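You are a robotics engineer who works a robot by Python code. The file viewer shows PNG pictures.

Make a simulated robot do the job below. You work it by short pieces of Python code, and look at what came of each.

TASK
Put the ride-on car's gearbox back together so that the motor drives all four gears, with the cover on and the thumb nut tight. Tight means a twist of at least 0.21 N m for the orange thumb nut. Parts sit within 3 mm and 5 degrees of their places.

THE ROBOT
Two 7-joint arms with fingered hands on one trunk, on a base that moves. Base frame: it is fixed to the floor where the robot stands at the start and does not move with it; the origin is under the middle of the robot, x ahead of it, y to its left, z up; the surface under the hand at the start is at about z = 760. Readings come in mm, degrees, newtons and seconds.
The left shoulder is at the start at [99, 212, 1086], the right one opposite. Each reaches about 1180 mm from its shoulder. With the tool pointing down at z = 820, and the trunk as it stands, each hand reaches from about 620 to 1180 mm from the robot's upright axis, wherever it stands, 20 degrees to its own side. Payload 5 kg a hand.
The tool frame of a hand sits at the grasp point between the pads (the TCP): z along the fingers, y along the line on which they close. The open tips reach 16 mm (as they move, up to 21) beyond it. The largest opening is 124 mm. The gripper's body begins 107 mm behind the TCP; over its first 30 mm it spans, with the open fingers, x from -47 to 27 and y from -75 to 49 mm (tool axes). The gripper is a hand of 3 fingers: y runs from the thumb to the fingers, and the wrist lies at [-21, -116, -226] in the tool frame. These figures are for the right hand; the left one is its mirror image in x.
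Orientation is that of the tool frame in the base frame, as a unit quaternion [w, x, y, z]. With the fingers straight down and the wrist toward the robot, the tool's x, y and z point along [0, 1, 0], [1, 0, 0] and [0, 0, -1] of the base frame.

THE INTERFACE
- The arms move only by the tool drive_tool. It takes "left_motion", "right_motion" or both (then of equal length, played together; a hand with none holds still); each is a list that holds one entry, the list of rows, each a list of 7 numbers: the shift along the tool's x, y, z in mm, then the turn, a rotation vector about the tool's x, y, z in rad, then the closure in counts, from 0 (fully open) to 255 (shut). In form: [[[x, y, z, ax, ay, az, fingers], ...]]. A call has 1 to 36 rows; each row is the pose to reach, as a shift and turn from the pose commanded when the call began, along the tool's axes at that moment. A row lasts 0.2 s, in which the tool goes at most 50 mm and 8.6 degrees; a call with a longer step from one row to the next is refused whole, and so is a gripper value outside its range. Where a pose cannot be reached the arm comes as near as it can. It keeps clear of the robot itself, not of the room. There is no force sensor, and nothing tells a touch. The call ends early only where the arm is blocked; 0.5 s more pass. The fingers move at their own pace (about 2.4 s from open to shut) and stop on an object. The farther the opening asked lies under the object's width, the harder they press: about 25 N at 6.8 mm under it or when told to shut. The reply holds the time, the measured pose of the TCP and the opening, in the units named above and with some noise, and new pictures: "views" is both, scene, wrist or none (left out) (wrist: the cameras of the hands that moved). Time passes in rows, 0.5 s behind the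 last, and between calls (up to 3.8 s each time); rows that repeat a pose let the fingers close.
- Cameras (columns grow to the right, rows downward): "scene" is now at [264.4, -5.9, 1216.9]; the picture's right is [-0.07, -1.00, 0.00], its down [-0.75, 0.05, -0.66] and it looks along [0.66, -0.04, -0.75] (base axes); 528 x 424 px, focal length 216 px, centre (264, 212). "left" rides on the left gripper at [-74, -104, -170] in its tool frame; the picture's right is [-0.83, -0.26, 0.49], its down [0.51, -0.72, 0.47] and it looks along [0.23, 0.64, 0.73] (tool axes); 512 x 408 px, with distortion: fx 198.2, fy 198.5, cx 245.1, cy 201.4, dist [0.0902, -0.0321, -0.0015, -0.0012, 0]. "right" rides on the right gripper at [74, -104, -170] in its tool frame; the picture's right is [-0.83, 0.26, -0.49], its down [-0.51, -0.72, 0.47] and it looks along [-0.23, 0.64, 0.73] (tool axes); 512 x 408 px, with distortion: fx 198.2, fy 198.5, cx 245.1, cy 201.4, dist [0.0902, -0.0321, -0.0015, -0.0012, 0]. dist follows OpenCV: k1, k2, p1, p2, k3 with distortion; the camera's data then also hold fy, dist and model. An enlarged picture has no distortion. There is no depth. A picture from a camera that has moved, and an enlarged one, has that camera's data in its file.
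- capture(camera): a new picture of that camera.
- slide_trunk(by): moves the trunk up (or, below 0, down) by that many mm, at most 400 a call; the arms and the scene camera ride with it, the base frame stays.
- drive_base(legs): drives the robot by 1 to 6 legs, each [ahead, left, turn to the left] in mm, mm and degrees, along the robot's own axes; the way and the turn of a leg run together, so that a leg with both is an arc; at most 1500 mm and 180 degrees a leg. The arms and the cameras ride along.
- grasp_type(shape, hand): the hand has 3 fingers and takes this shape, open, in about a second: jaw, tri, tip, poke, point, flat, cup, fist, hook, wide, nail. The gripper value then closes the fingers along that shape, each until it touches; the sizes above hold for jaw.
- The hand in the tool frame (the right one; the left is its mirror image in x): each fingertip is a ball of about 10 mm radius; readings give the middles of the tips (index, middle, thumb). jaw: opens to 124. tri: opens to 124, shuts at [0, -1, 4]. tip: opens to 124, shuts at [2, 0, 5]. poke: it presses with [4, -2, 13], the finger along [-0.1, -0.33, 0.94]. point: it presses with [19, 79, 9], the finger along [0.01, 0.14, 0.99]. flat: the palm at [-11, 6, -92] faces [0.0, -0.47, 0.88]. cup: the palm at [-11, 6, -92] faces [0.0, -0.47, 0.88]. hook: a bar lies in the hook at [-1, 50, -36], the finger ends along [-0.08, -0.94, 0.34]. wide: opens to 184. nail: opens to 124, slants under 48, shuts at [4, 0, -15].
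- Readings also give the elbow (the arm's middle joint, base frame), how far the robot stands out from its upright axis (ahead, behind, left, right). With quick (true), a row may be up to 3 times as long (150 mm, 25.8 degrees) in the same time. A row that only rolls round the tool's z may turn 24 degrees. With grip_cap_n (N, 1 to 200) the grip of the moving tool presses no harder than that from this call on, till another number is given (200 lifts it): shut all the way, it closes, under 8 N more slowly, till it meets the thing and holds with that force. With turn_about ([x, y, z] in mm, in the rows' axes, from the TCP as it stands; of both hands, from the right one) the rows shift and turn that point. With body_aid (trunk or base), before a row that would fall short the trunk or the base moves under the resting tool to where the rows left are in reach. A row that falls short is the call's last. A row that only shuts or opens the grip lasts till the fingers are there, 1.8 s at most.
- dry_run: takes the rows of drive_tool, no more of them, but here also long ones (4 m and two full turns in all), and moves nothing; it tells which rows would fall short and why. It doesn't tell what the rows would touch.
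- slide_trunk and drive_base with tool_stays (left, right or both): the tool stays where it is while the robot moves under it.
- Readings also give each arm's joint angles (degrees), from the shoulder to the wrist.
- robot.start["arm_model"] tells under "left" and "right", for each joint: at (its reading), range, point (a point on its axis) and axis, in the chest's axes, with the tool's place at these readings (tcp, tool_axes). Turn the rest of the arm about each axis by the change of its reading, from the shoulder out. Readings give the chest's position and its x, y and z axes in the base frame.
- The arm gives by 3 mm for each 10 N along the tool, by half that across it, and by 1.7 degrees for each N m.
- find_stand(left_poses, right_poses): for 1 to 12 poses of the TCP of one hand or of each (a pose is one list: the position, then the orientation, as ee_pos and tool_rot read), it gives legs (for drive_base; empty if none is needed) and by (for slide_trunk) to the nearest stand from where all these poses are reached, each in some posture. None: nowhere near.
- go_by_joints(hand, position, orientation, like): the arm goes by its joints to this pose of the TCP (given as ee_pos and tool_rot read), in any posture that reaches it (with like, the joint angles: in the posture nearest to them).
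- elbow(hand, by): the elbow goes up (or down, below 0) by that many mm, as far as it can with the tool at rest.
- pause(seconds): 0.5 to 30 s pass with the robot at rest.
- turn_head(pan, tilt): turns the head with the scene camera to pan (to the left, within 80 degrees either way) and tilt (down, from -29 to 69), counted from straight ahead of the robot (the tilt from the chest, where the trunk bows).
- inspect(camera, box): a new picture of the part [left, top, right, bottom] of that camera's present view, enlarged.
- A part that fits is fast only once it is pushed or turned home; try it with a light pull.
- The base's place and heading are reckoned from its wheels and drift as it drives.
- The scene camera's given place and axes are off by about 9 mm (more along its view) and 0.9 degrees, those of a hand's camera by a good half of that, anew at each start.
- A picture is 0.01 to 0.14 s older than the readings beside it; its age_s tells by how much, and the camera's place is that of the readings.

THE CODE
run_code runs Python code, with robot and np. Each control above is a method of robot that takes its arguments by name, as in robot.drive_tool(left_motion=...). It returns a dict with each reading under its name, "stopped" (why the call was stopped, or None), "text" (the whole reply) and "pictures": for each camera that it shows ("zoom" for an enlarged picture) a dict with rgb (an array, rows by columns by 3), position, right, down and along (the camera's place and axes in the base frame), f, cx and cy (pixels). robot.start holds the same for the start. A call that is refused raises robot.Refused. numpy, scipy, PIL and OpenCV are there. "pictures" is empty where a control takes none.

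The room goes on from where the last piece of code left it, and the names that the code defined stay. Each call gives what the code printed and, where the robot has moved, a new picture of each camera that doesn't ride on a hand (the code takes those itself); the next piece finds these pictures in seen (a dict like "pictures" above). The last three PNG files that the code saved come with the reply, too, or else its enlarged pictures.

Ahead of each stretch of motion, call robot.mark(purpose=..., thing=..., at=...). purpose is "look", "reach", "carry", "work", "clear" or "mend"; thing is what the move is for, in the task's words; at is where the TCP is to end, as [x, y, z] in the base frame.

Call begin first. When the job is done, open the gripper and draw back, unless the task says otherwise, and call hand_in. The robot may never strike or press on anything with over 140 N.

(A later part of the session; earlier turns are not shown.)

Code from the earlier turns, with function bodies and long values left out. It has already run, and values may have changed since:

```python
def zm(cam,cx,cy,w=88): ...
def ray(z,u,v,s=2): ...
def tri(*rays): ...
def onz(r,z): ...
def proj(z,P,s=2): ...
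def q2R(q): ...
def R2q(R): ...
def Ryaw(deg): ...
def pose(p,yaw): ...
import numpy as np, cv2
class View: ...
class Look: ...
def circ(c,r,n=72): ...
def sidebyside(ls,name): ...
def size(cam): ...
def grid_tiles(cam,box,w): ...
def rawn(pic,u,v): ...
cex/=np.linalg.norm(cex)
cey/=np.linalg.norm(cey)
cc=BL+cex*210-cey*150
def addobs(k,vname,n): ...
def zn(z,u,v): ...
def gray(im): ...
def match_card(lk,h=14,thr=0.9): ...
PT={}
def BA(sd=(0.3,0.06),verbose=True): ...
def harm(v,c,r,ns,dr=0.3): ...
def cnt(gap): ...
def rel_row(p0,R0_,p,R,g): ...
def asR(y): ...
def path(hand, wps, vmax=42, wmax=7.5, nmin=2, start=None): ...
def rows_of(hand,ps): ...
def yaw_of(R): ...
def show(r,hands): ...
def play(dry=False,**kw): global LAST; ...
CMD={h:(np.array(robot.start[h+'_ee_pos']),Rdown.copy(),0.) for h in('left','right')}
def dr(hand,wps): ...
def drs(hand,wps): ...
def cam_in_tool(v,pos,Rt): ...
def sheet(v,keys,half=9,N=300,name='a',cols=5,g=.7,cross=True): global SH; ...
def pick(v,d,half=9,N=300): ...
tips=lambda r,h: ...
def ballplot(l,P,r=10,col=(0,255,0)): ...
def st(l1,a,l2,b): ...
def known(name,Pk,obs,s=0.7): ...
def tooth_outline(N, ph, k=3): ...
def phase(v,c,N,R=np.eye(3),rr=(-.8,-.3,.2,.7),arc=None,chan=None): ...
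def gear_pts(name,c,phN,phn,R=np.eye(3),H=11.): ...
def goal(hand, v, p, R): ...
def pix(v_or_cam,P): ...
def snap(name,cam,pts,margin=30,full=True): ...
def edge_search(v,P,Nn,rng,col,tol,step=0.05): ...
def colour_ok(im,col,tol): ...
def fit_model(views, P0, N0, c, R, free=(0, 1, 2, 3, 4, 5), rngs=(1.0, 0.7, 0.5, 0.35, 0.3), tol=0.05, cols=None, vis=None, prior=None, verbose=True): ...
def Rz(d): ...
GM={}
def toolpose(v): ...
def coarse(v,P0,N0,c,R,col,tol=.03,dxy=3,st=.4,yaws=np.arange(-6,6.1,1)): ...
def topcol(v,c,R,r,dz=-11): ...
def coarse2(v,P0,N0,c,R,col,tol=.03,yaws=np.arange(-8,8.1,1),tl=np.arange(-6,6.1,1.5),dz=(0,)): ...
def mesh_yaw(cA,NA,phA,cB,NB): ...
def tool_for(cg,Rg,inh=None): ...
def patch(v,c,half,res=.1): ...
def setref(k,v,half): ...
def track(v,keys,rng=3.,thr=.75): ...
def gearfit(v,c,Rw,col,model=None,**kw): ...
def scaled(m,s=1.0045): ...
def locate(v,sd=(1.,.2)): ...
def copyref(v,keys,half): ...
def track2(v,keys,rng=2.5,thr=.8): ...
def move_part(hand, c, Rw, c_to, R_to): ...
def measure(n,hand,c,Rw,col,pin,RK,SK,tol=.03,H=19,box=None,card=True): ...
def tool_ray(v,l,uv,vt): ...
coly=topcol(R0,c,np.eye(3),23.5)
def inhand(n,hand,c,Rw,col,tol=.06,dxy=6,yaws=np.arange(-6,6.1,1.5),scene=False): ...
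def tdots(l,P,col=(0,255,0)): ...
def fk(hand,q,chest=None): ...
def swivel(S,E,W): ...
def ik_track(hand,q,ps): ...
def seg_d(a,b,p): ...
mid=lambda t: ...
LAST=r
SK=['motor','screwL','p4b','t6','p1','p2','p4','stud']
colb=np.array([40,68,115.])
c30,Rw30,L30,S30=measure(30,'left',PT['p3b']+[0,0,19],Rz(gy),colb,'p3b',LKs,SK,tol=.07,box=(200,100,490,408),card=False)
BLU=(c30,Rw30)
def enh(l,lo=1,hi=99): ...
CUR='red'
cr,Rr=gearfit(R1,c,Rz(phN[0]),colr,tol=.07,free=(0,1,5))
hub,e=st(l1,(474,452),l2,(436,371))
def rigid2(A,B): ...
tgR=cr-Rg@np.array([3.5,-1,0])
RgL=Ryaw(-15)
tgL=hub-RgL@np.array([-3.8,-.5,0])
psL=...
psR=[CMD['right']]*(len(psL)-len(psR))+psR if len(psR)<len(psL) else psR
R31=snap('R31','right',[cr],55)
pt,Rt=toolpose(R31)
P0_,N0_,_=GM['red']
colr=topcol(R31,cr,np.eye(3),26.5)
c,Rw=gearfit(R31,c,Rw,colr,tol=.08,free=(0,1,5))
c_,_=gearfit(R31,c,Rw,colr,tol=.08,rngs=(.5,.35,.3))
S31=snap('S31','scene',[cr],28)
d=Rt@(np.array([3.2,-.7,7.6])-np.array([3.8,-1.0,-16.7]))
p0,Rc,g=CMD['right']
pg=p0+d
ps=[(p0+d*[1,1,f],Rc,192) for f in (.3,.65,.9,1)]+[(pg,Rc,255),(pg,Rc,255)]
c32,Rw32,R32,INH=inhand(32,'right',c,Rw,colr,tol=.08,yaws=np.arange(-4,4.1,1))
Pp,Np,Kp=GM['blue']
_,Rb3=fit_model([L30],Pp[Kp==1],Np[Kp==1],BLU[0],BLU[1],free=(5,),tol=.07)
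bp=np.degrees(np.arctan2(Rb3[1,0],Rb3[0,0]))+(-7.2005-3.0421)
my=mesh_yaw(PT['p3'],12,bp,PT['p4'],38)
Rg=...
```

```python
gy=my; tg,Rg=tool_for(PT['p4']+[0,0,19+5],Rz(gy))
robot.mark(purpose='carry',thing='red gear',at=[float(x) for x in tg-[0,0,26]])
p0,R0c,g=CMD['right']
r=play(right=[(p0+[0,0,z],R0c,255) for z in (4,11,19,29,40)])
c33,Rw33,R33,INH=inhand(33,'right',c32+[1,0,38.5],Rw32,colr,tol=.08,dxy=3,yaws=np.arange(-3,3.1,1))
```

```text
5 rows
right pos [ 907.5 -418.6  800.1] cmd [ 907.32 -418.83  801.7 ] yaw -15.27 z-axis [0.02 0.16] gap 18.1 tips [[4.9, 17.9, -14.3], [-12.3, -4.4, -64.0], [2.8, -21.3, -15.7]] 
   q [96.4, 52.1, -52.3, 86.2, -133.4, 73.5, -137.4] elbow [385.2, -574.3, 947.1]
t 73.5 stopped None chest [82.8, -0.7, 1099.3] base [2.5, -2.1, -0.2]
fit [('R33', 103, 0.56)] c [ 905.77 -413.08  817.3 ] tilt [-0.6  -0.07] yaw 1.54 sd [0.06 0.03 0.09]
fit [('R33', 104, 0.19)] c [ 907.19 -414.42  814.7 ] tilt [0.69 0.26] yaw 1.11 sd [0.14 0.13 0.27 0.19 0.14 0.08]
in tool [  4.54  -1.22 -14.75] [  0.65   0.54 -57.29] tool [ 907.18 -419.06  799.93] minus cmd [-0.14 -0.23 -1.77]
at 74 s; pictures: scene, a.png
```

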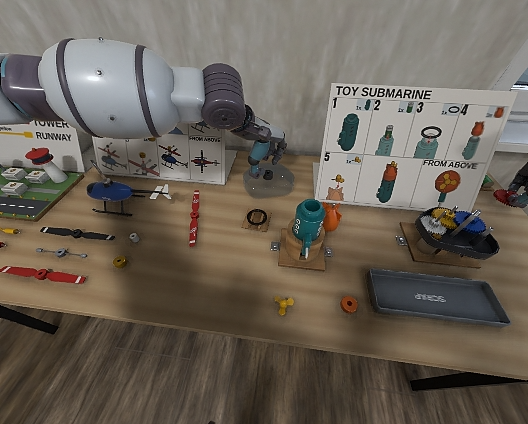

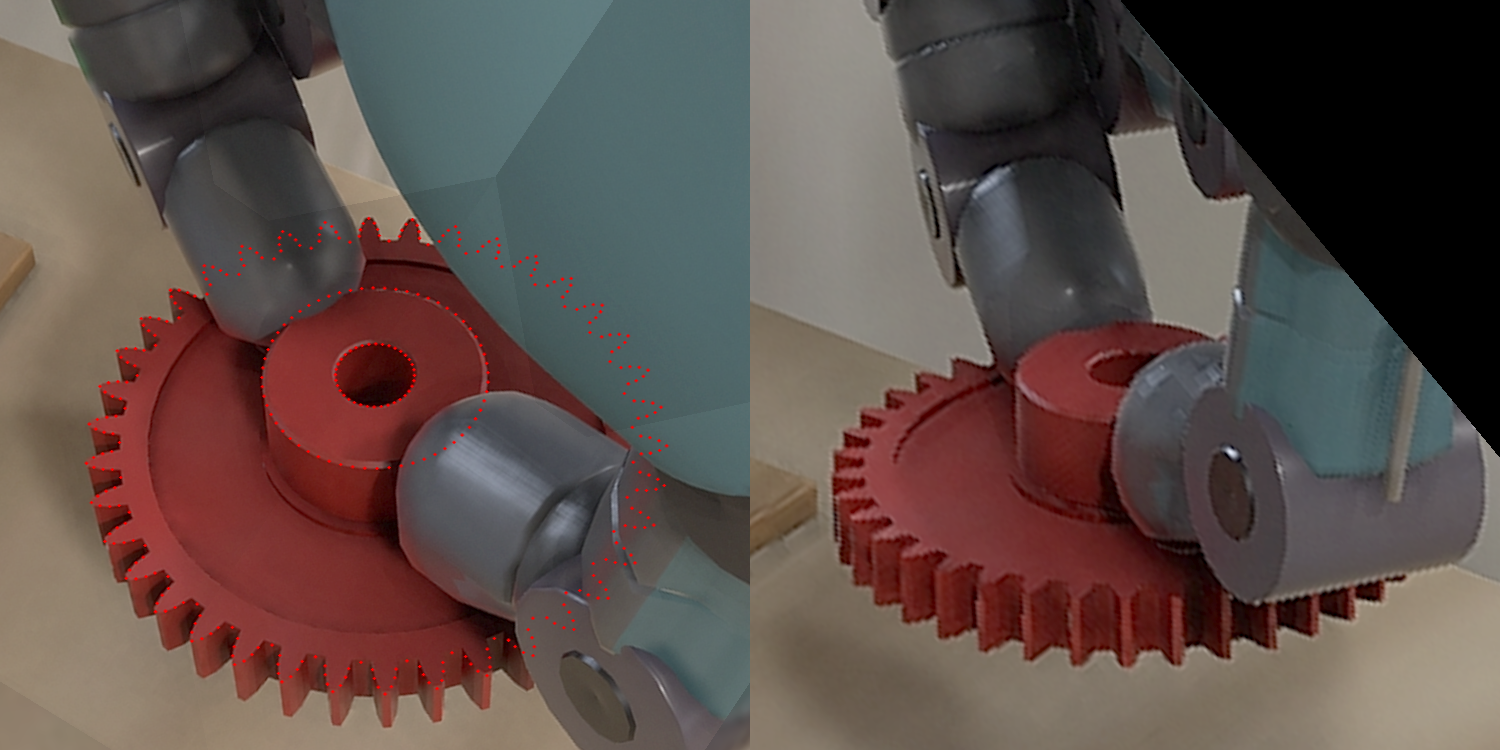

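```python
tg,Rg=tool_for(PT['p4']+[0,-.5,19+4.5],Rz(gy)); print(tg,yaw_of(Rg))
ps=path('right',[([885,-418,850],R0c,255),([790,-390,893],Rg,255),([708,-325,897],Rg,255),(tg+[0,-6,9],Rg,255),(tg,Rg,255)],vmax=30)
play(dry=True,right=ps)
r=play(right=ps)
PT['blueS']=BLU[0].copy()
RK=['screwL','tC','tE','t6','motor','p1']; 
c34,Rw34,R34,S34=measure(34,'right',PT['p4']+[0,-.5,23.5],Rz(gy),colr,'p4',RK,SK,tol=.08,box=(0,60,300,408))
sheet(R34,['p1','p2','p3','stud','motor'],name='b',g=.5)
```

```text
[ 688.01 -287.5   875.41] -13.38652013421558
13 rows: every row is in reach
right fingertips at the last pose, as now bent (base frame): [[707.0, -287.0, 889.0], [681.0, -300.0, 939.0], [667.0, -280.0, 891.0]]
13 rows
right pos [ 689.9 -288.4  876.8] cmd [ 688.01 -287.5   875.41] yaw -13.33 z-axis [0.63 0.5 ] gap 18.0 tips [[4.9, 17.9, -14.3], [-13.0, -3.7, -65.3], [2.8, -21.3, -15.7]] 
   q [93.7, 62.9, -49.7, 127.0, -130.2, 92.3, -114.4] elbow [316.2, -621.9, 973.8]
t 76.6 stopped None chest [82.6, -0.7, 1099.3] base [2.5, -2.1, -0.2]
R34 [('screwL', 'no', 0.77), ('tC', 0.98, (-0.57, -0.41)), ('tE', 0.99, (-0.56, -0.44)), ('t6', 0.97, (-0.58, -0.55)), ('motor', 0.82, (-0.44, -0.47)), ('p1', 'out')]
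R34 inl 94 matched 33
locate R34 37 rms 0.36 [-0.68 -0.31  0.65  0.03  0.02 -0.03] []
S34 [('motor', 0.93, (-0.29, -0.03)), ('screwL', 0.95, (-0.26, -0.0)), ('p4b', 'out'), ('t6', 'out'), ('p1', 0.91, (-0.33, 0.01)), ('p2', 'no', 0.36), ('p4', 'no', 0.32), ('stud', 'no', 0.54)]
locate S34 3 rms 0.07 [-0.01 -0.08  0.02  0.01 -0.   -0.01] []
fit [('R34', 18, 0.41)] c [ 689.24 -284.09  887.91] tilt [-0.9   1.35] yaw 3.10 sd [0.58 0.46 1.28 0.31 0.88 0.38]
fit [('S34', 13, 0.13)] c [ 689.54 -284.06  887.91] tilt [-0.9   1.35] yaw 3.10 sd [0.16 0.09]
hand cam: bottom-pin [ 1.85 -2.11  2.21]  scene: [ 2.14 -2.08  2.21]
in tool [  4.3   -0.09 -10.03] [  1.71  -0.82 -57.26] tool [ 688.42 -288.2   877.84] minus cmd [ 0.42 -0.71  2.42]
at 77 s; pictures: scene, a.png, b.png
```

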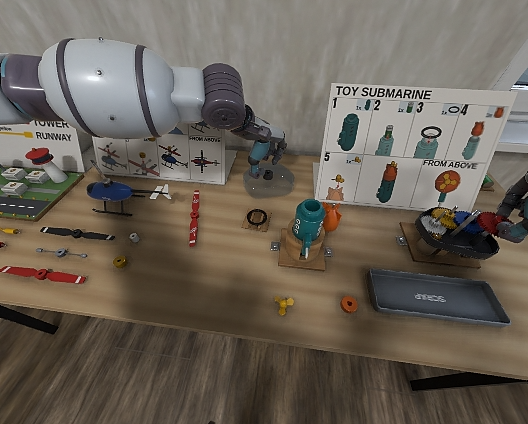

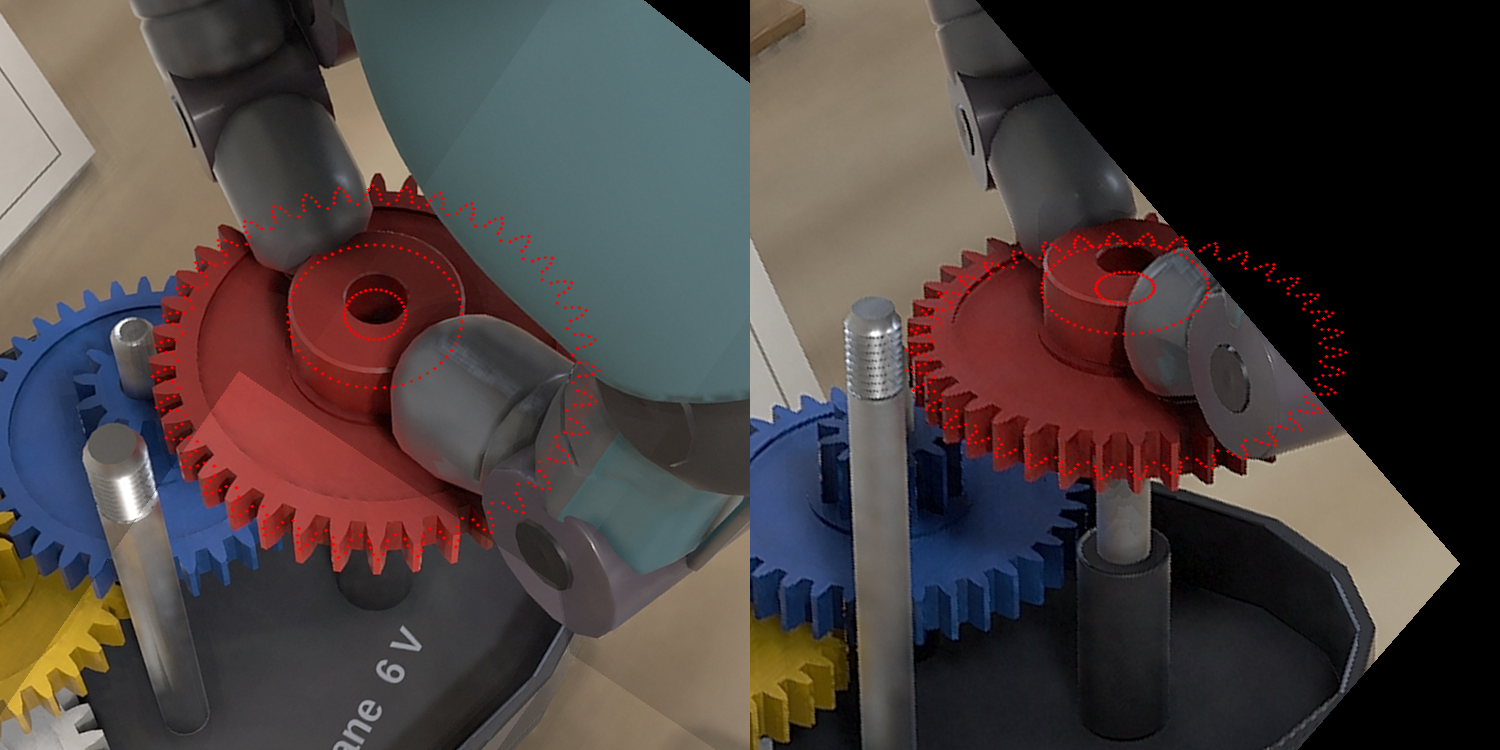

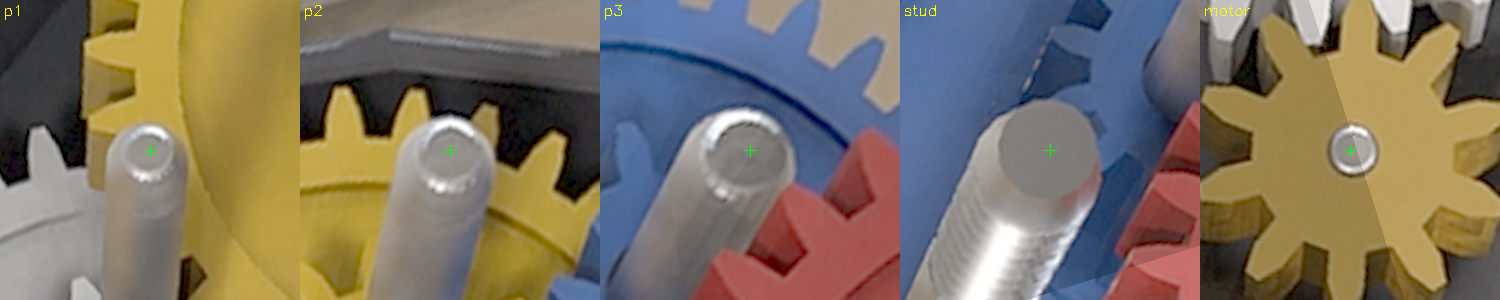

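```python
def colour_ok(im,col,tol):
    col=np.asarray(col,float); s=im.sum(-1,keepdims=True)+1e-6
    return (np.linalg.norm(im/s-col/col.sum(),axis=-1)<tol)&(s[...,0]>col.sum()*.5)&(s[...,0]<col.sum()*2.2)
pick(R34,dict(p1=(151,154),p2=(149,153),p3=(150,154),stud=(149,149))); locate(R34)
copyref(R34,['p1'],1.8); copyref(R34,['p2'],2.2); copyref(R34,['p3'],2.6); copyref(R34,['stud'],3.3); copyref(R34,['screwL'],7); RK=['screwL','tC','tE','t6','motor','p1','p2','p3','stud']
pt,Rt=toolpose(R34)
c34,Rw34=gearfit(R34,pt+Rt@INH[0],Rt@INH[1],colr,tol=.08,rngs=(1,.7,.5,.35,.3))
cs,_=gearfit(S34,c34,Rw34,colr,tol=.1,free=(0,1),rngs=(1.,.7,.5,.35,.3))
print('in tool',Rt.T@(c34-pt),c34-Rw34[:,2]*19-PT['p4'],cs-Rw34[:,2]*19-PT['p4'])
sidebyside([R34.look(c34,42,750).gain(.7).dots(c34+P0_@Rw34.T,(0,255,0)),S34.look(c34,42,750).gain(.7).dots(c34+P0_@Rw34.T,(0,255,0))],'a')
```

```text
locate R34 41 rms 0.44 [-0.61 -0.56  0.58 -0.01  0.02 -0.04] []
fit [('R34', 104, 0.22)] c [ 689.05 -284.08  891.77] tilt [-0.48  0.3 ] yaw 2.27 sd [0.15 0.12 0.28 0.19 0.17 0.09]
fit [('S34', 43, 0.14)] c [ 690.03 -285.04  891.77] tilt [-0.48  0.3 ] yaw 2.27 sd [0.08 0.06]
in tool [  4.27  -0.28 -13.74] [ 1.52 -1.76  6.06] [ 2.5  -2.71  6.06]
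at 77 s; pictures: a.png
```

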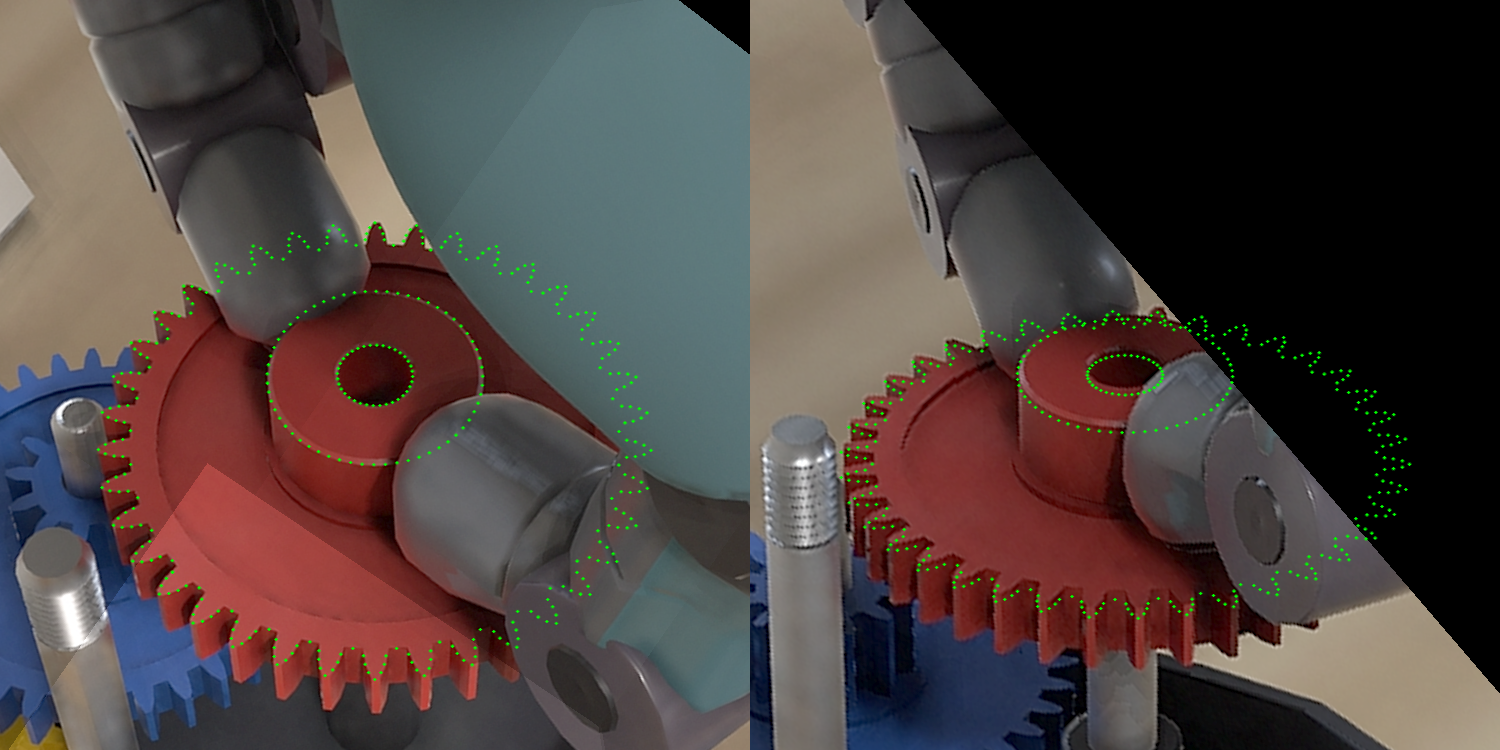

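```python
GM['red']=scaled(gear_pts('red',(0,0,0),0,0),0.999); P0_,N0_,_=GM['red']
c34,Rw34=gearfit([R34,S34],c34+[-.7,.75,1.3],Rw34,colr,tol=.09,rngs=(.7,.5,.35,.3)); off=c34-Rw34[:,2]*19-PT['p4']; print(off)
INH=(Rt.T@(c34-pt),Rt.T@Rw34); print(INH[0])
pg,Rc=move_part('right',c34,Rw34,c34+[-.6,.75,-5],Rz(gy-2.27)@Rw34); p0=CMD['right'][0]
r=play(right=[(p0+(pg-p0)*[1,1,.5],Rc,255),(pg,Rc,255)])
def measure2(n,hand,col,pin,RK,SK,tol,box,H=19,card=True):
    Rv=View(hand[0].upper()+str(n),hand,grid_tiles(hand,box,86),read=LAST)
    Sv=snap('S'+str(n),'scene',[PT['p1'],PT['p4']+[0,0,30],PT['screwL'],PT['stud']],22,full=False)
    track2(Rv,RK,3.5)
    if card: match_card(Look(Rv,cc,230,920,cex,cey))
    locate(Rv); track2(Sv,SK); locate(Sv,(.4,.05))
    pt,Rt=toolpose(Rv)
    c1,R1_=gearfit(Rv,pt+Rt@INH[0],Rt@INH[1],col,tol=tol,rngs=(1.,.7,.5,.35,.3))
    c2,R2_=gearfit(Sv,c1,R1_,col,tol=tol+.02,free=(0,1),rngs=(1.,.7,.5,.35,.3))
    print('hand cam: bottom-pin',c1-R1_[:,2]*H-PT[pin],' scene:',c2-R2_[:,2]*H-PT[pin])
    print('in tool',Rt.T@(c1-pt),np.degrees(Rt.T@R1_[:,2]),'tool',pt,'minus cmd',pt-CMD[hand][0])
    P0=GM[CUR][0]
    sidebyside([Rv.look(c1-[0,0,15],55,750).gain(.75).dots(c1+P0@R1_.T,(0,255,0)),Sv.look(c1-[0,0,15],55,750).gain(.75).dots(c1+P0@R1_.T,(0,255,0))],'a')
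    return c1,R1_,Rv,Sv
c35,Rw35,R35,S35=measure2(35,'right',colr,'p4',RK,SK,.08,(0,60,300,408))
```

```text
fit [('R34', 114, 0.27), ('S34', 40, 0.11)] c [ 688.27 -283.42  893.13] tilt [-0.46  0.14] yaw 2.22 sd [0.06 0.05 0.1  0.14 0.1  0.07]
[ 0.73 -1.04  7.42]
[  4.75  -1.18 -15.1 ]
2 rows
right pos [ 688.3 -287.1  871. ] cmd [ 687.46 -286.75  870.41] yaw -12.91 z-axis [0.47 0.52] gap 18.0 tips [[4.9, 17.9, -14.3], [-13.0, -3.7, -65.3], [2.8, -21.3, -15.7]] 
   q [93.1, 62.9, -50.0, 127.0, -130.7, 91.6, -114.5] elbow [319.1, -626.0, 978.2]
t 77.5 stopped None chest [82.7, -0.5, 1099.3] base [2.5, -2.1, -0.2]
R35 [('screwL', 0.99, (0.64, -0.75)), ('tC', 0.98, (0.54, -0.35)), ('tE', 0.99, (0.53, -0.26)), ('t6', 0.98, (0.5, -0.22)), ('motor', 'out'), ('p1', 'out'), ('p2', 'out'), ('p3', 0.97, (-0.13, -0.2)), ('stud', 0.93, (-0.14, -0.32))]
R35 inl 100 matched 26
locate R35 32 rms 0.35 [-0.16 -0.75 -1.65 -0.13  0.03 -0.07] []
S35 [('motor', 0.95, (-0.08, -0.09)), ('screwL', 0.93, (-0.08, -0.06)), ('p4b', 'out'), ('t6', 'out'), ('p1', 0.91, (-0.14, -0.09)), ('p2', 'no', 0.31), ('p4', 'no', 0.38), ('stud', 'no', 0.75)]
locate S35 3 rms 0.07 [-0.02 -0.04  0.02  0.   -0.   -0.01] []
fit [('R35', 100, 0.22)] c [ 688.59 -281.06  885.66] tilt [-0.55  0.29] yaw 2.82 sd [0.17 0.13 0.3  0.19 0.17 0.1 ]
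fit [('S35', 39, 0.13)] c [ 688.98 -281.54  885.66] tilt [-0.55  0.29] yaw 2.82 sd [0.08 0.06]
hand cam: bottom-pin [ 1.08  1.27 -0.04]  scene: [ 1.47  0.8  -0.04]
in tool [  4.56  -0.77 -14.47] [  0.77  -0.3  -57.29] tool [ 688.44 -285.55  871.15] minus cmd [0.98 1.2  0.73]
at 77 s; pictures: scene, a.png
```

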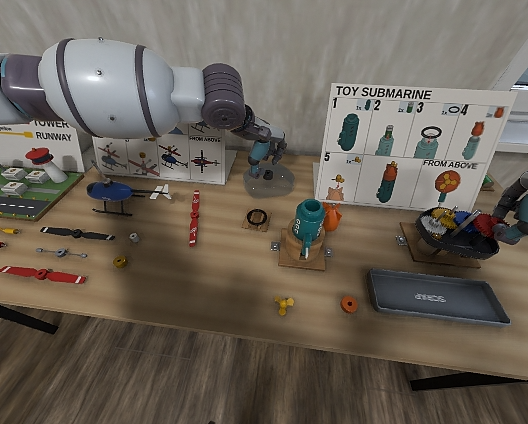

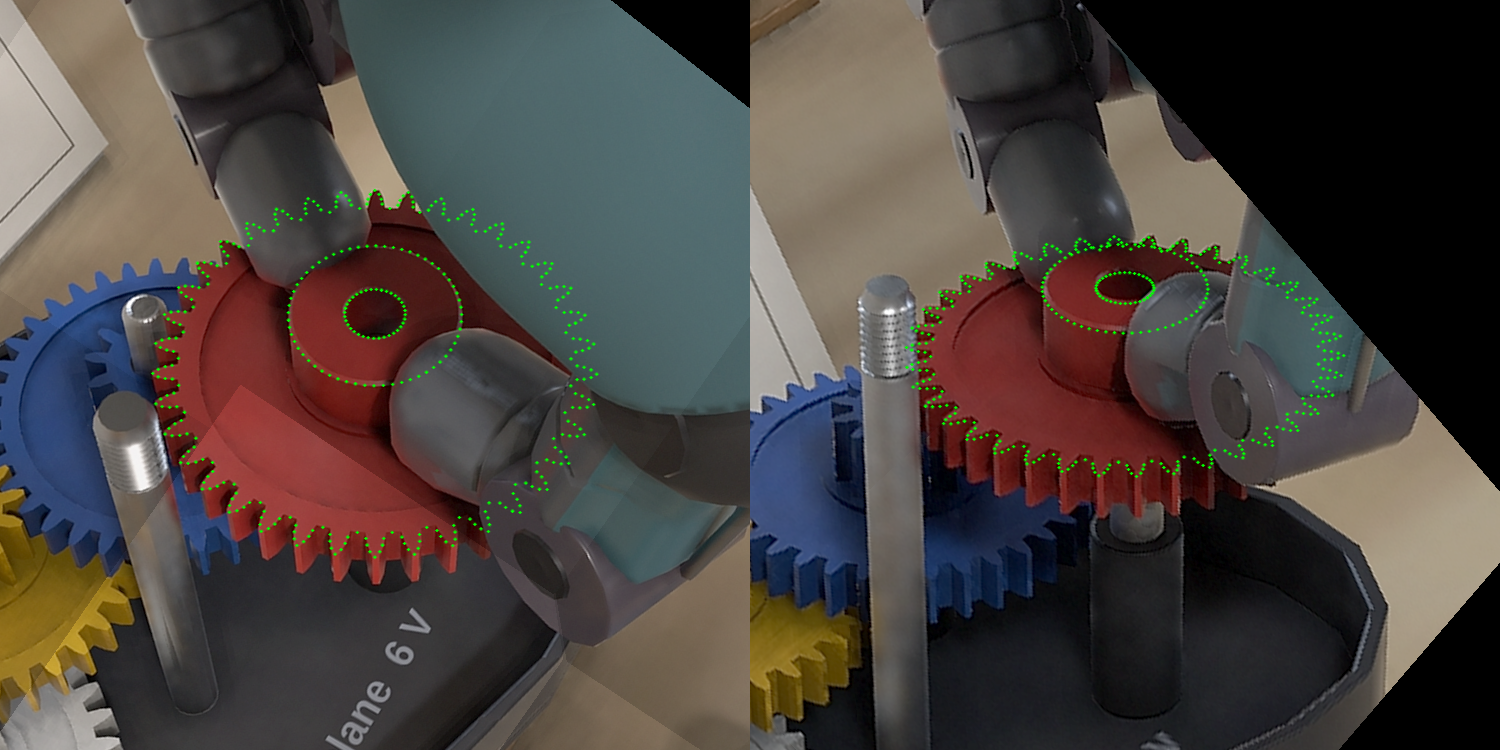

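```python
p0,Rc,g=CMD['right']; d=np.array([-.65,-1.3,0])
r=play(right=[(p0+d+[0,0,-z],Rc,255) for z in (0,1.5,4,7)])
c36,Rw36,R36,S36=measure2(36,'right',colr,'p4',RK,SK,.08,(0,60,300,408))
```

```text
4 rows
right pos [ 687.6 -288.5  864.1] cmd [ 686.81 -288.05  863.41] yaw -12.91 z-axis [0.47 0.52] gap 18.8 tips [[5.2, 19.0, -14.8], [-13.0, -3.7, -65.3], [2.8, -21.3, -15.7]] 
   q [92.3, 63.4, -50.2, 127.3, -131.3, 90.8, -114.3] elbow [306.6, -626.7, 972.3]
t 78.5 stopped None chest [82.9, -0.6, 1099.3] base [2.5, -2.1, -0.2]
R36 [('screwL', 0.99, (-1.45, 1.52)), ('tC', 0.98, (-1.44, 1.73)), ('tE', 0.99, (-1.45, 1.79)), ('t6', 0.98, (-1.48, 1.79)), ('motor', 'out'), ('p1', 0.94, (-1.69, 1.44)), ('p2', 'out'), ('p3', 0.96, (-1.85, 1.8)), ('stud', 0.94, (-1.81, 1.68))]
R36 inl 99 matched 28
locate R36 34 rms 0.36 [ 1.41 -0.97  0.46 -0.01  0.1  -0.04] []
S36 [('motor', 0.95, (-0.02, -0.08)), ('screwL', 0.96, (-0.01, 0.0)), ('p4b', 'out'), ('t6', 'out'), ('p1', 0.94, (-0.08, -0.08)), ('p2', 'no', 0.32), ('p4', 'no', 0.24), ('stud', 'no', 0.4)]
locate S36 3 rms 0.12 [-0.01 -0.02  0.03 -0.   -0.   -0.01] []
fit [('R36', 45, 0.28)] c [ 687.9  -283.83  877.41] tilt [-3.11 -1.33] yaw 5.99 sd [0.46 0.4  0.83 0.42 0.68 0.39]
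fit [('S36', 18, 0.31)] c [ 688.17 -284.02  877.41] tilt [-3.11 -1.33] yaw 5.99 sd [0.18 0.11]
hand cam: bottom-pin [ 1.24 -0.96 -8.27]  scene: [ 1.51 -1.16 -8.27]
in tool [  4.3    0.29 -13.2 ] [ -1.44  -2.43 -57.23] tool [ 686.75 -287.85  864.16] minus cmd [-0.06  0.2   0.75]
at 79 s; pictures: scene, a.png
```

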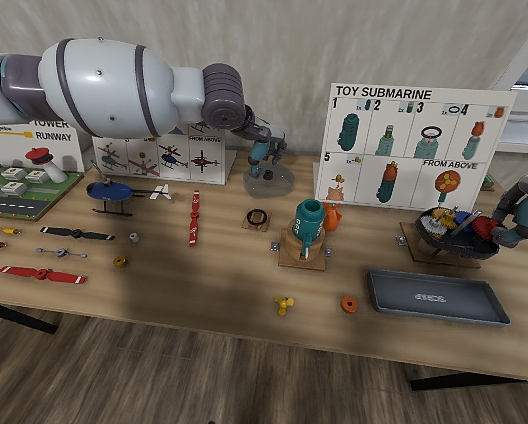

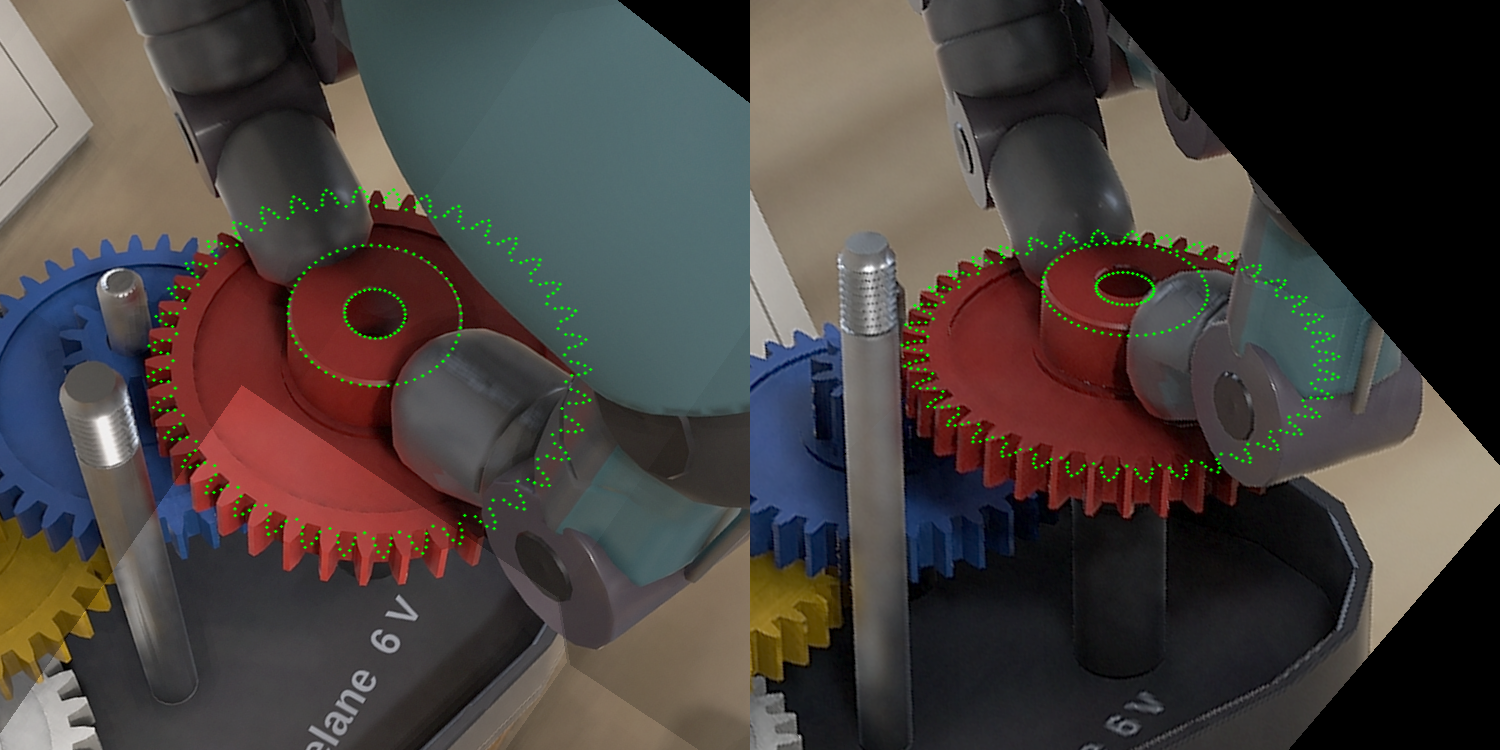

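```python
pt,Rt=toolpose(R36)
ch=c36+np.array([-.43,.46,.78])*1.8
c,Rw=coarse2(R36,P0_,N0_,ch,Rz(3),colr,tol=.08,yaws=np.arange(-5,5.1,.7),tl=np.arange(-6,6.1,1.),dz=(-1,0,1))
c36,Rw36=gearfit(R36,c,Rw,colr,tol=.08,rngs=(.7,.5,.35,.3))
c36b,Rw36b=gearfit([R36,S36],c36,Rw36,colr,tol=.09,rngs=(.7,.5,.35,.3))
print(c36-Rw36[:,2]*19-PT['p4'],c36b-Rw36b[:,2]*19-PT['p4'],c36b-PT['p4'],'in tool',Rt.T@(c36b-pt))
sidebyside([R36.look(c36,42,750).gain(.7).dots(c36b+P0_@Rw36b.T,(0,255,0)),S36.look(c36,42,750).gain(.7).dots(c36b+P0_@Rw36b.T,(0,255,0))],'a')
```

```text
coarse score 19.837656119962098
fit [('R36', 105, 0.24)] c [ 687.25 -283.22  878.72] tilt [-2.61 -2.47] yaw 1.58 sd [0.15 0.11 0.28 0.21 0.21 0.1 ]
fit [('R36', 111, 0.26), ('S36', 45, 0.09)] c [ 687.05 -283.13  879.03] tilt [-2.49 -2.7 ] yaw 1.60 sd [0.05 0.05 0.1  0.16 0.12 0.07]
[ 0.43  0.03 -6.95] [ 0.19  0.19 -6.64] [-0.64 -0.7  12.32] in tool [  4.81  -0.68 -14.82]
at 79 s; pictures: a.png
```

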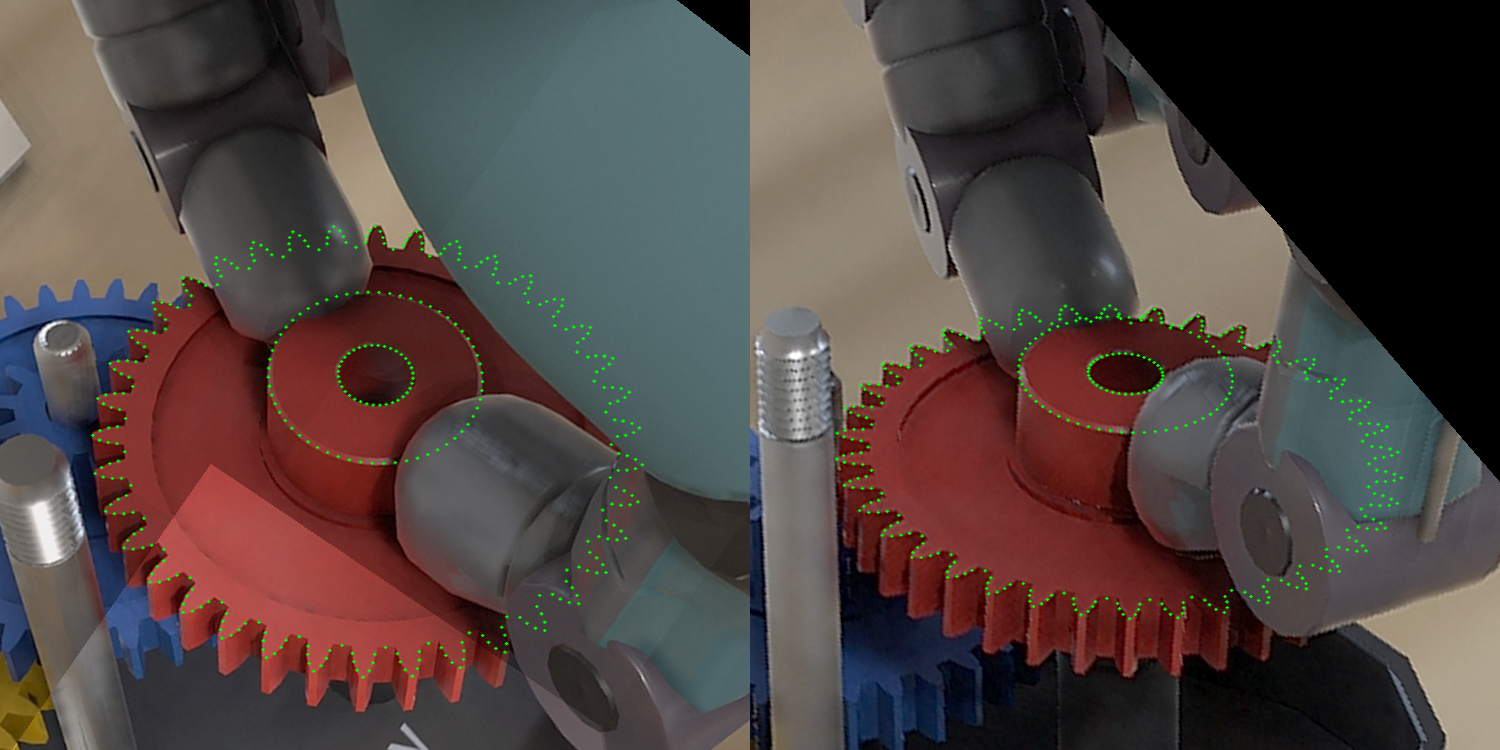

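```python
pg,Rc=move_part('right',c36b,Rw36b,c36b+[.6,.65,0],Rz(.8)@Rw36b)
r=play(right=[(pg+[0,0,-z],Rc,255) for z in (1,3.5,6)])
INH=(Rt.T@(c36b-pt),Rt.T@Rz(1.8))
def remeasure(Rv,Sv,c,yaw,col,pin,tol=.08):
    P0,N0,_=GM[CUR]
    c,Rw=coarse2(Rv,P0,N0,c,Rz(yaw),col,tol=tol,yaws=np.arange(-3,3.1,.6),tl=np.arange(-4,4.1,1.),dz=(-1,0,1))
    c,Rw=gearfit(Rv,c,Rw,col,tol=tol,rngs=(.7,.5,.35,.3)); c,Rw=gearfit([Rv,Sv],c,Rw,col,tol=tol+.01,rngs=(.7,.5,.35,.3))
    print('bottom-pin',c-Rw[:,2]*19-PT[pin])
    sidebyside([Rv.look(c-[0,0,10],50,750).gain(.7).dots(c+P0@Rw.T,(0,255,0)),Sv.look(c-[0,0,10],50,750).gain(.7).dots(c+P0@Rw.T,(0,255,0))],'a')
    return c,Rw
c37,Rw37,R37,S37=measure2(37,'right',colr,'p4',RK,SK,.08,(0,60,300,408))
```

```text
3 rows
right pos [ 689.5 -286.9  858.1] cmd [ 687.48 -287.4   857.41] yaw -11.77 z-axis [0.46 0.52] gap 18.8 tips [[5.2, 19.0, -14.8], [-13.0, -3.7, -65.3], [2.8, -21.3, -15.7]] 
   q [91.8, 63.5, -50.4, 127.1, -131.5, 89.7, -115.0] elbow [310.4, -628.7, 971.0]
t 79.4 stopped None chest [82.7, -0.7, 1099.3] base [2.5, -2.1, -0.2]
R37 [('screwL', 0.99, (-0.29, 0.26)), ('tC', 0.98, (-0.27, 0.11)), ('tE', 0.99, (-0.25, 0.09)), ('t6', 0.96, (-0.23, -0.01)), ('motor', 0.9, (-0.24, 0.11)), ('p1', 'out'), ('p2', 'out'), ('p3', 0.96, (-0.16, 0.01)), ('stud', 0.89, (-0.28, 0.01))]
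R37 inl 91 matched 31
locate R37 37 rms 0.46 [-0.23 -0.47  0.56 -0.1   0.06 -0.  ] [('c117', 1.4)]
S37 [('motor', 0.95, (-0.09, -0.08)), ('screwL', 0.91, (-0.09, 0.02)), ('p4b', 'no', 0.21), ('t6', 'out'), ('p1', 0.9, (-0.17, -0.03)), ('p2', 'no', 0.24), ('p4', 'no', 0.27), ('stud', 'no', 0.62)]
locate S37 3 rms 0.13 [-0.01 -0.03  0.02  0.   -0.   -0.01] []
fit [('R37', 119, 0.25)] c [ 687.22 -281.65  873.89] tilt [-1.4   2.76] yaw 2.51 sd [0.16 0.13 0.31 0.22 0.18 0.09]
fit [('S37', 70, 0.12)] c [ 686.93 -281.67  873.89] tilt [-1.4   2.76] yaw 2.51 sd [0.06 0.05]
hand cam: bottom-pin [ -0.01  -0.14 -11.79]  scene: [ -0.29  -0.15 -11.79]
in tool [  4.79  -0.99 -15.44] [  3.01  -1.63 -57.19] tool [ 687.32 -286.4   858.4 ] minus cmd [-0.15  1.    0.99]
at 79 s; pictures: scene, a.png
```

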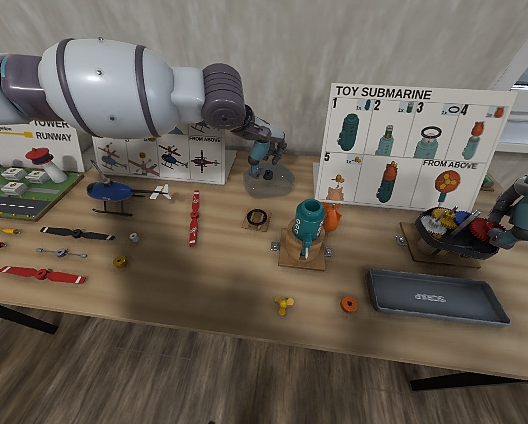

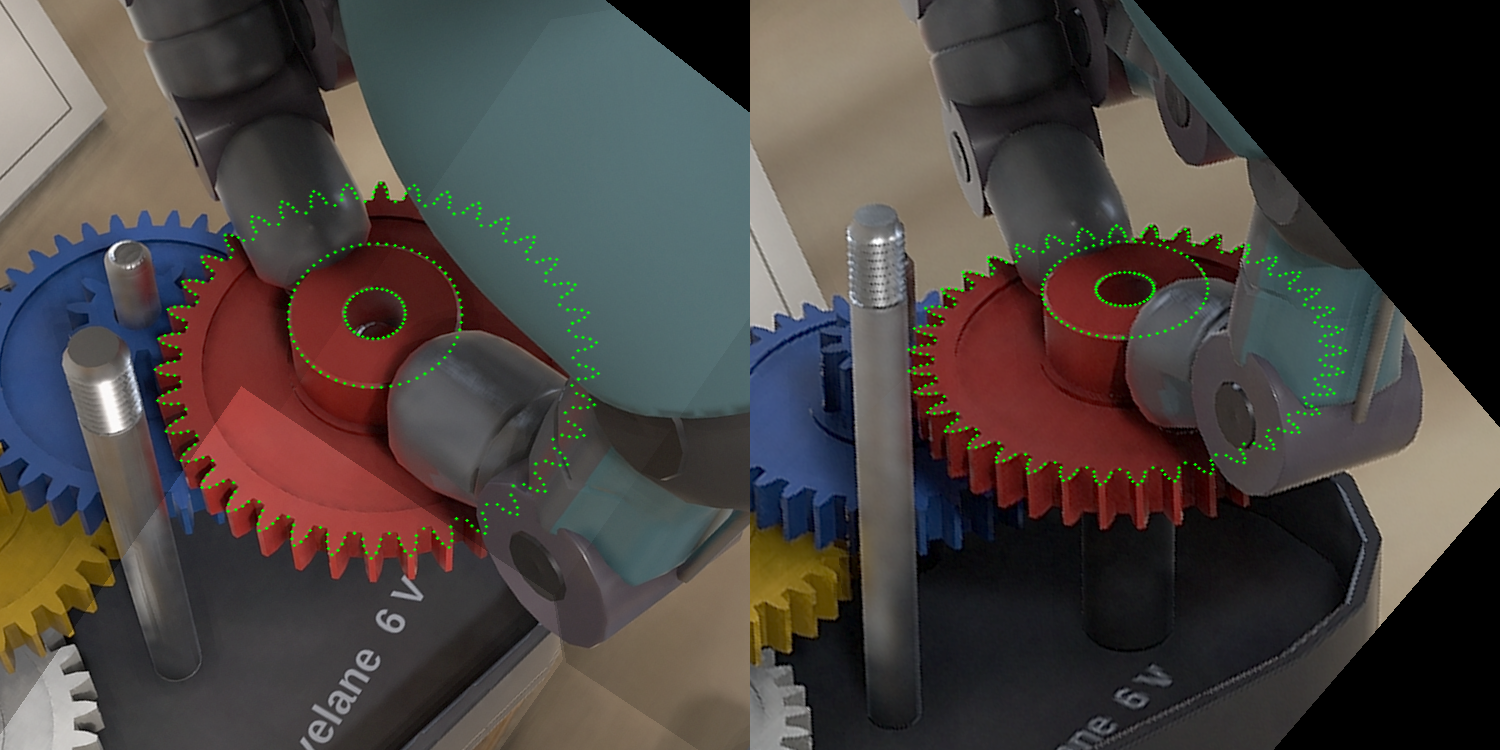

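```python
pg,Rc=move_part('right',c37,Rw37,c37+[.35,-.45,0],Rz(.4)@Rw37)
r=play(right=[(pg+[0,0,-z],Rc,255) for z in (1.5,4.5,7.5,9.7)])
pt,Rt=toolpose(R37); INH=(Rt.T@(c37-pt),Rt.T@Rz(2.5))
c38,Rw38,R38,S38=measure2(38,'right',colr,'p4b',RK,SK,.08,(0,60,300,408))
```

```text
4 rows
right pos [ 688.1 -288.   848.8] cmd [ 687.87 -287.85  847.71] yaw -11.29 z-axis [0.62 0.51] gap 18.8 tips [[5.2, 19.0, -14.8], [-13.0, -3.7, -65.3], [2.8, -21.3, -15.7]] 
   q [90.9, 63.8, -50.7, 126.9, -132.1, 88.2, -115.4] elbow [305.3, -627.8, 969.4]
t 80.5 stopped None chest [82.6, -0.6, 1099.3] base [2.5, -2.1, -0.2]
R38 [('screwL', 0.99, (-0.72, -0.14)), ('tC', 0.98, (-0.72, -0.09)), ('tE', 0.99, (-0.7, -0.09)), ('t6', 0.88, (-0.72, -0.16)), ('motor', 0.87, (-0.7, -0.15)), ('p1', 'out'), ('p2', 'out'), ('p3', 0.97, (-0.79, -0.12)), ('stud', 0.87, (-0.92, -0.08))]
R38 inl 84 matched 23
locate R38 30 rms 0.37 [-0.01 -0.98  0.35 -0.09  0.   -0.01] []
S38 [('motor', 0.93, (-0.14, -0.1)), ('screwL', 0.9, (-0.11, -0.02)), ('p4b', 'no', 0.22), ('t6', 'out'), ('p1', 0.93, (-0.18, -0.03)), ('p2', 'no', 0.2), ('p4', 'no', 0.78), ('stud', 'no', 0.65)]
locate S38 3 rms 0.11 [-0.01 -0.04  0.03  0.   -0.   -0.01] []
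fit [('R38', 114, 0.29)] c [ 688.2 -283.1  863.2] tilt [-1.53 -0.85] yaw 3.13 sd [0.18 0.13 0.32 0.21 0.17 0.09]
fit [('S38', 43, 0.09)] c [ 688.47 -283.52  863.2 ] tilt [-1.53 -0.85] yaw 3.13 sd [0.08 0.05]
hand cam: bottom-pin [ 0.97 -0.16  0.9 ]  scene: [ 1.24 -0.58  0.9 ]
in tool [  4.77  -0.64 -14.18] [ -0.5   -1.08 -57.28] tool [ 687.98 -287.76  848.97] minus cmd [0.12 0.09 1.26]
at 80 s; pictures: scene, a.png
```

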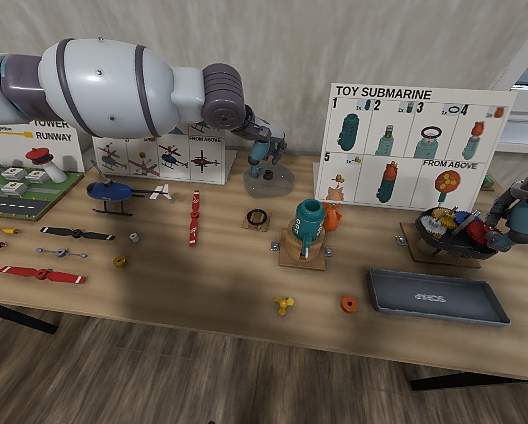

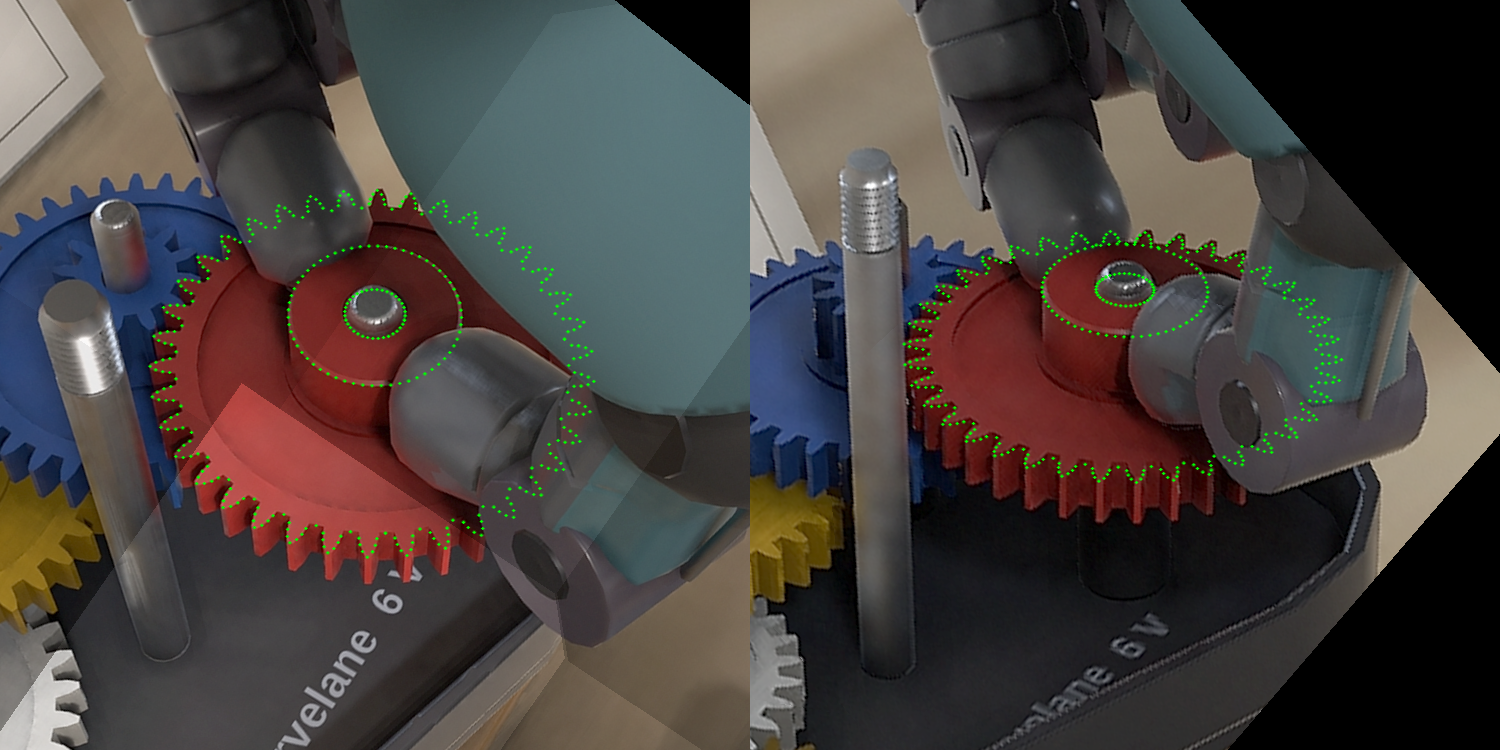

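```python
p0,Rc,g=CMD['right']
robot.mark(purpose='clear',thing='red gear',at=[float(x) for x in p0+[0,0,72]])
ps=[(p0,Rc,192),(p0+[0,0,4],Rc,188),(p0+[0,0,16],Rc,182),(p0+[0,0,38],Rc,176),(p0+[0,0,60],Rc,170),(p0+[0,0,72],Rc,168)]
r=play(right=ps)
R39=View('R39','right',grid_tiles('right',(0,60,300,408),86),read=LAST); S39=snap('S39','scene',[PT['p1'],PT['p4']+[0,0,30],PT['screwL'],PT['stud']],22,full=False)
track2(R39,RK,3.5); match_card(Look(R39,cc,230,920,cex,cey)); locate(R39); track2(S39,SK); locate(S39,(.4,.05))
FIN={}
for nm,seat,yw,colx,tol in(('white','p1b',-8.3,[160,158,155],.03),('yellow','p2b',-28.1,coly,.07),('blue','p3b',22.1,colb,.07),('red','p4b',3,colr,.08)):
    CUR=nm; c,Rw=gearfit(R39,PT[seat]+[0,0,19],Rz(yw),np.array(colx,float),tol=tol); FIN[nm]=(c,Rw); print(nm,'bottom - seat',c-Rw[:,2]*19-PT[seat])
R39.top([695,-242,843],90,1000).gain(.6).save('a'); S39.look([695,-242,843],85,1000).gain(.7).save('b')
nut=PT['nut']
for y in (-30,-45,-60,-75):
    print('R',y,drs('right',[((600,-220,900),(y-12)/2),((nut[0]+10,nut[1]-10,830),y),((nut[0],nut[1],757),y),((nut[0]+10,nut[1]-10,830),y),((600,-180,920),y/2),((692,-242,900),30)]))
```

```text
6 rows
right pos [ 689.4 -287.1  919. ] cmd [ 687.87 -287.85  919.71] yaw -11.36 z-axis [0.62 0.51] gap 41.5 tips [[3.3, 30.5, -14.7], [-13.8, -3.8, -56.5], [2.7, -32.5, -15.7]] 
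   q [97.0, 62.5, -47.6, 126.5, -126.0, 94.5, -117.4] elbow [323.3, -622.8, 990.3]
t 83.0 stopped None chest [82.6, -0.5, 1099.3] base [2.5, -2.1, -0.2]
R39 [('screwL', 0.99, (-1.01, 0.84)), ('tC', 0.98, (-1.05, 0.65)), ('tE', 0.98, (-1.04, 0.61)), ('t6', 'no', 0.23), ('motor', 'out'), ('p1', 'out'), ('p2', 'out'), ('p3', 0.81, (-0.71, 0.36)), ('stud', 0.8, (-0.69, 0.4))]
R39 inl 125 matched 44
locate R39 49 rms 0.34 [-0.02 -0.08  1.53  0.05  0.06 -0.01] []
S39 [('motor', 0.96, (-0.1, 0.0)), ('screwL', 0.95, (-0.09, 0.02)), ('p4b', 'no', 0.61), ('t6', 'out'), ('p1', 0.92, (-0.15, -0.0)), ('p2', 'no', 0.17), ('p4', 0.84, (-0.24, -0.0)), ('stud', 'no', 0.47)]
locate S39 4 rms 0.12 [ 0.02 -0.03  0.03 -0.   -0.   -0.01] []
fit [('R39', 202, 0.22)] c [ 705.09 -202.64  831.61] tilt [-0.03  0.15] yaw -8.42 sd [0.1  0.03 0.27 0.16 0.16 0.06]
white bottom - seat [ 0.39  0.04 -0.67]
fit [('R39', 149, 0.12)] c [ 730.71 -228.26  841.94] tilt [-0.02 -0.04] yaw -28.14 sd [0.21 0.05 0.43 0.19 0.21 0.08]
yellow bottom - seat [-0.29  0.02 -0.11]
fit [('R39', 172, 0.13)] c [ 725.21 -266.43  851.79] tilt [0.01 0.12] yaw 22.09 sd [0.15 0.08 0.29 0.11 0.11 0.05]
blue bottom - seat [ 0.43  0.11 -0.41]
fit [('R39', 160, 0.17)] c [ 687.57 -282.46  862.65] tilt [-0.4   0.16] yaw 2.80 sd [0.11 0.1  0.32 0.15 0.16 0.05]
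red bottom - seat [-0.04  0.14  0.34]
R -30 right hand would fall short: row 2, 3, 4, 5 (row 2: joint 4 at its end (1 is at the shoulder); short by 131.0 mm and 5.0 degrees; another posture of the arm reaches the last pose; with body_aid the robot looks for a place from which the rows are in reach)
R -45 every row is in reach
R -60 every row is in reach
R -75 every row is in reach
at 83 s; pictures: scene, a.png, b.png
```

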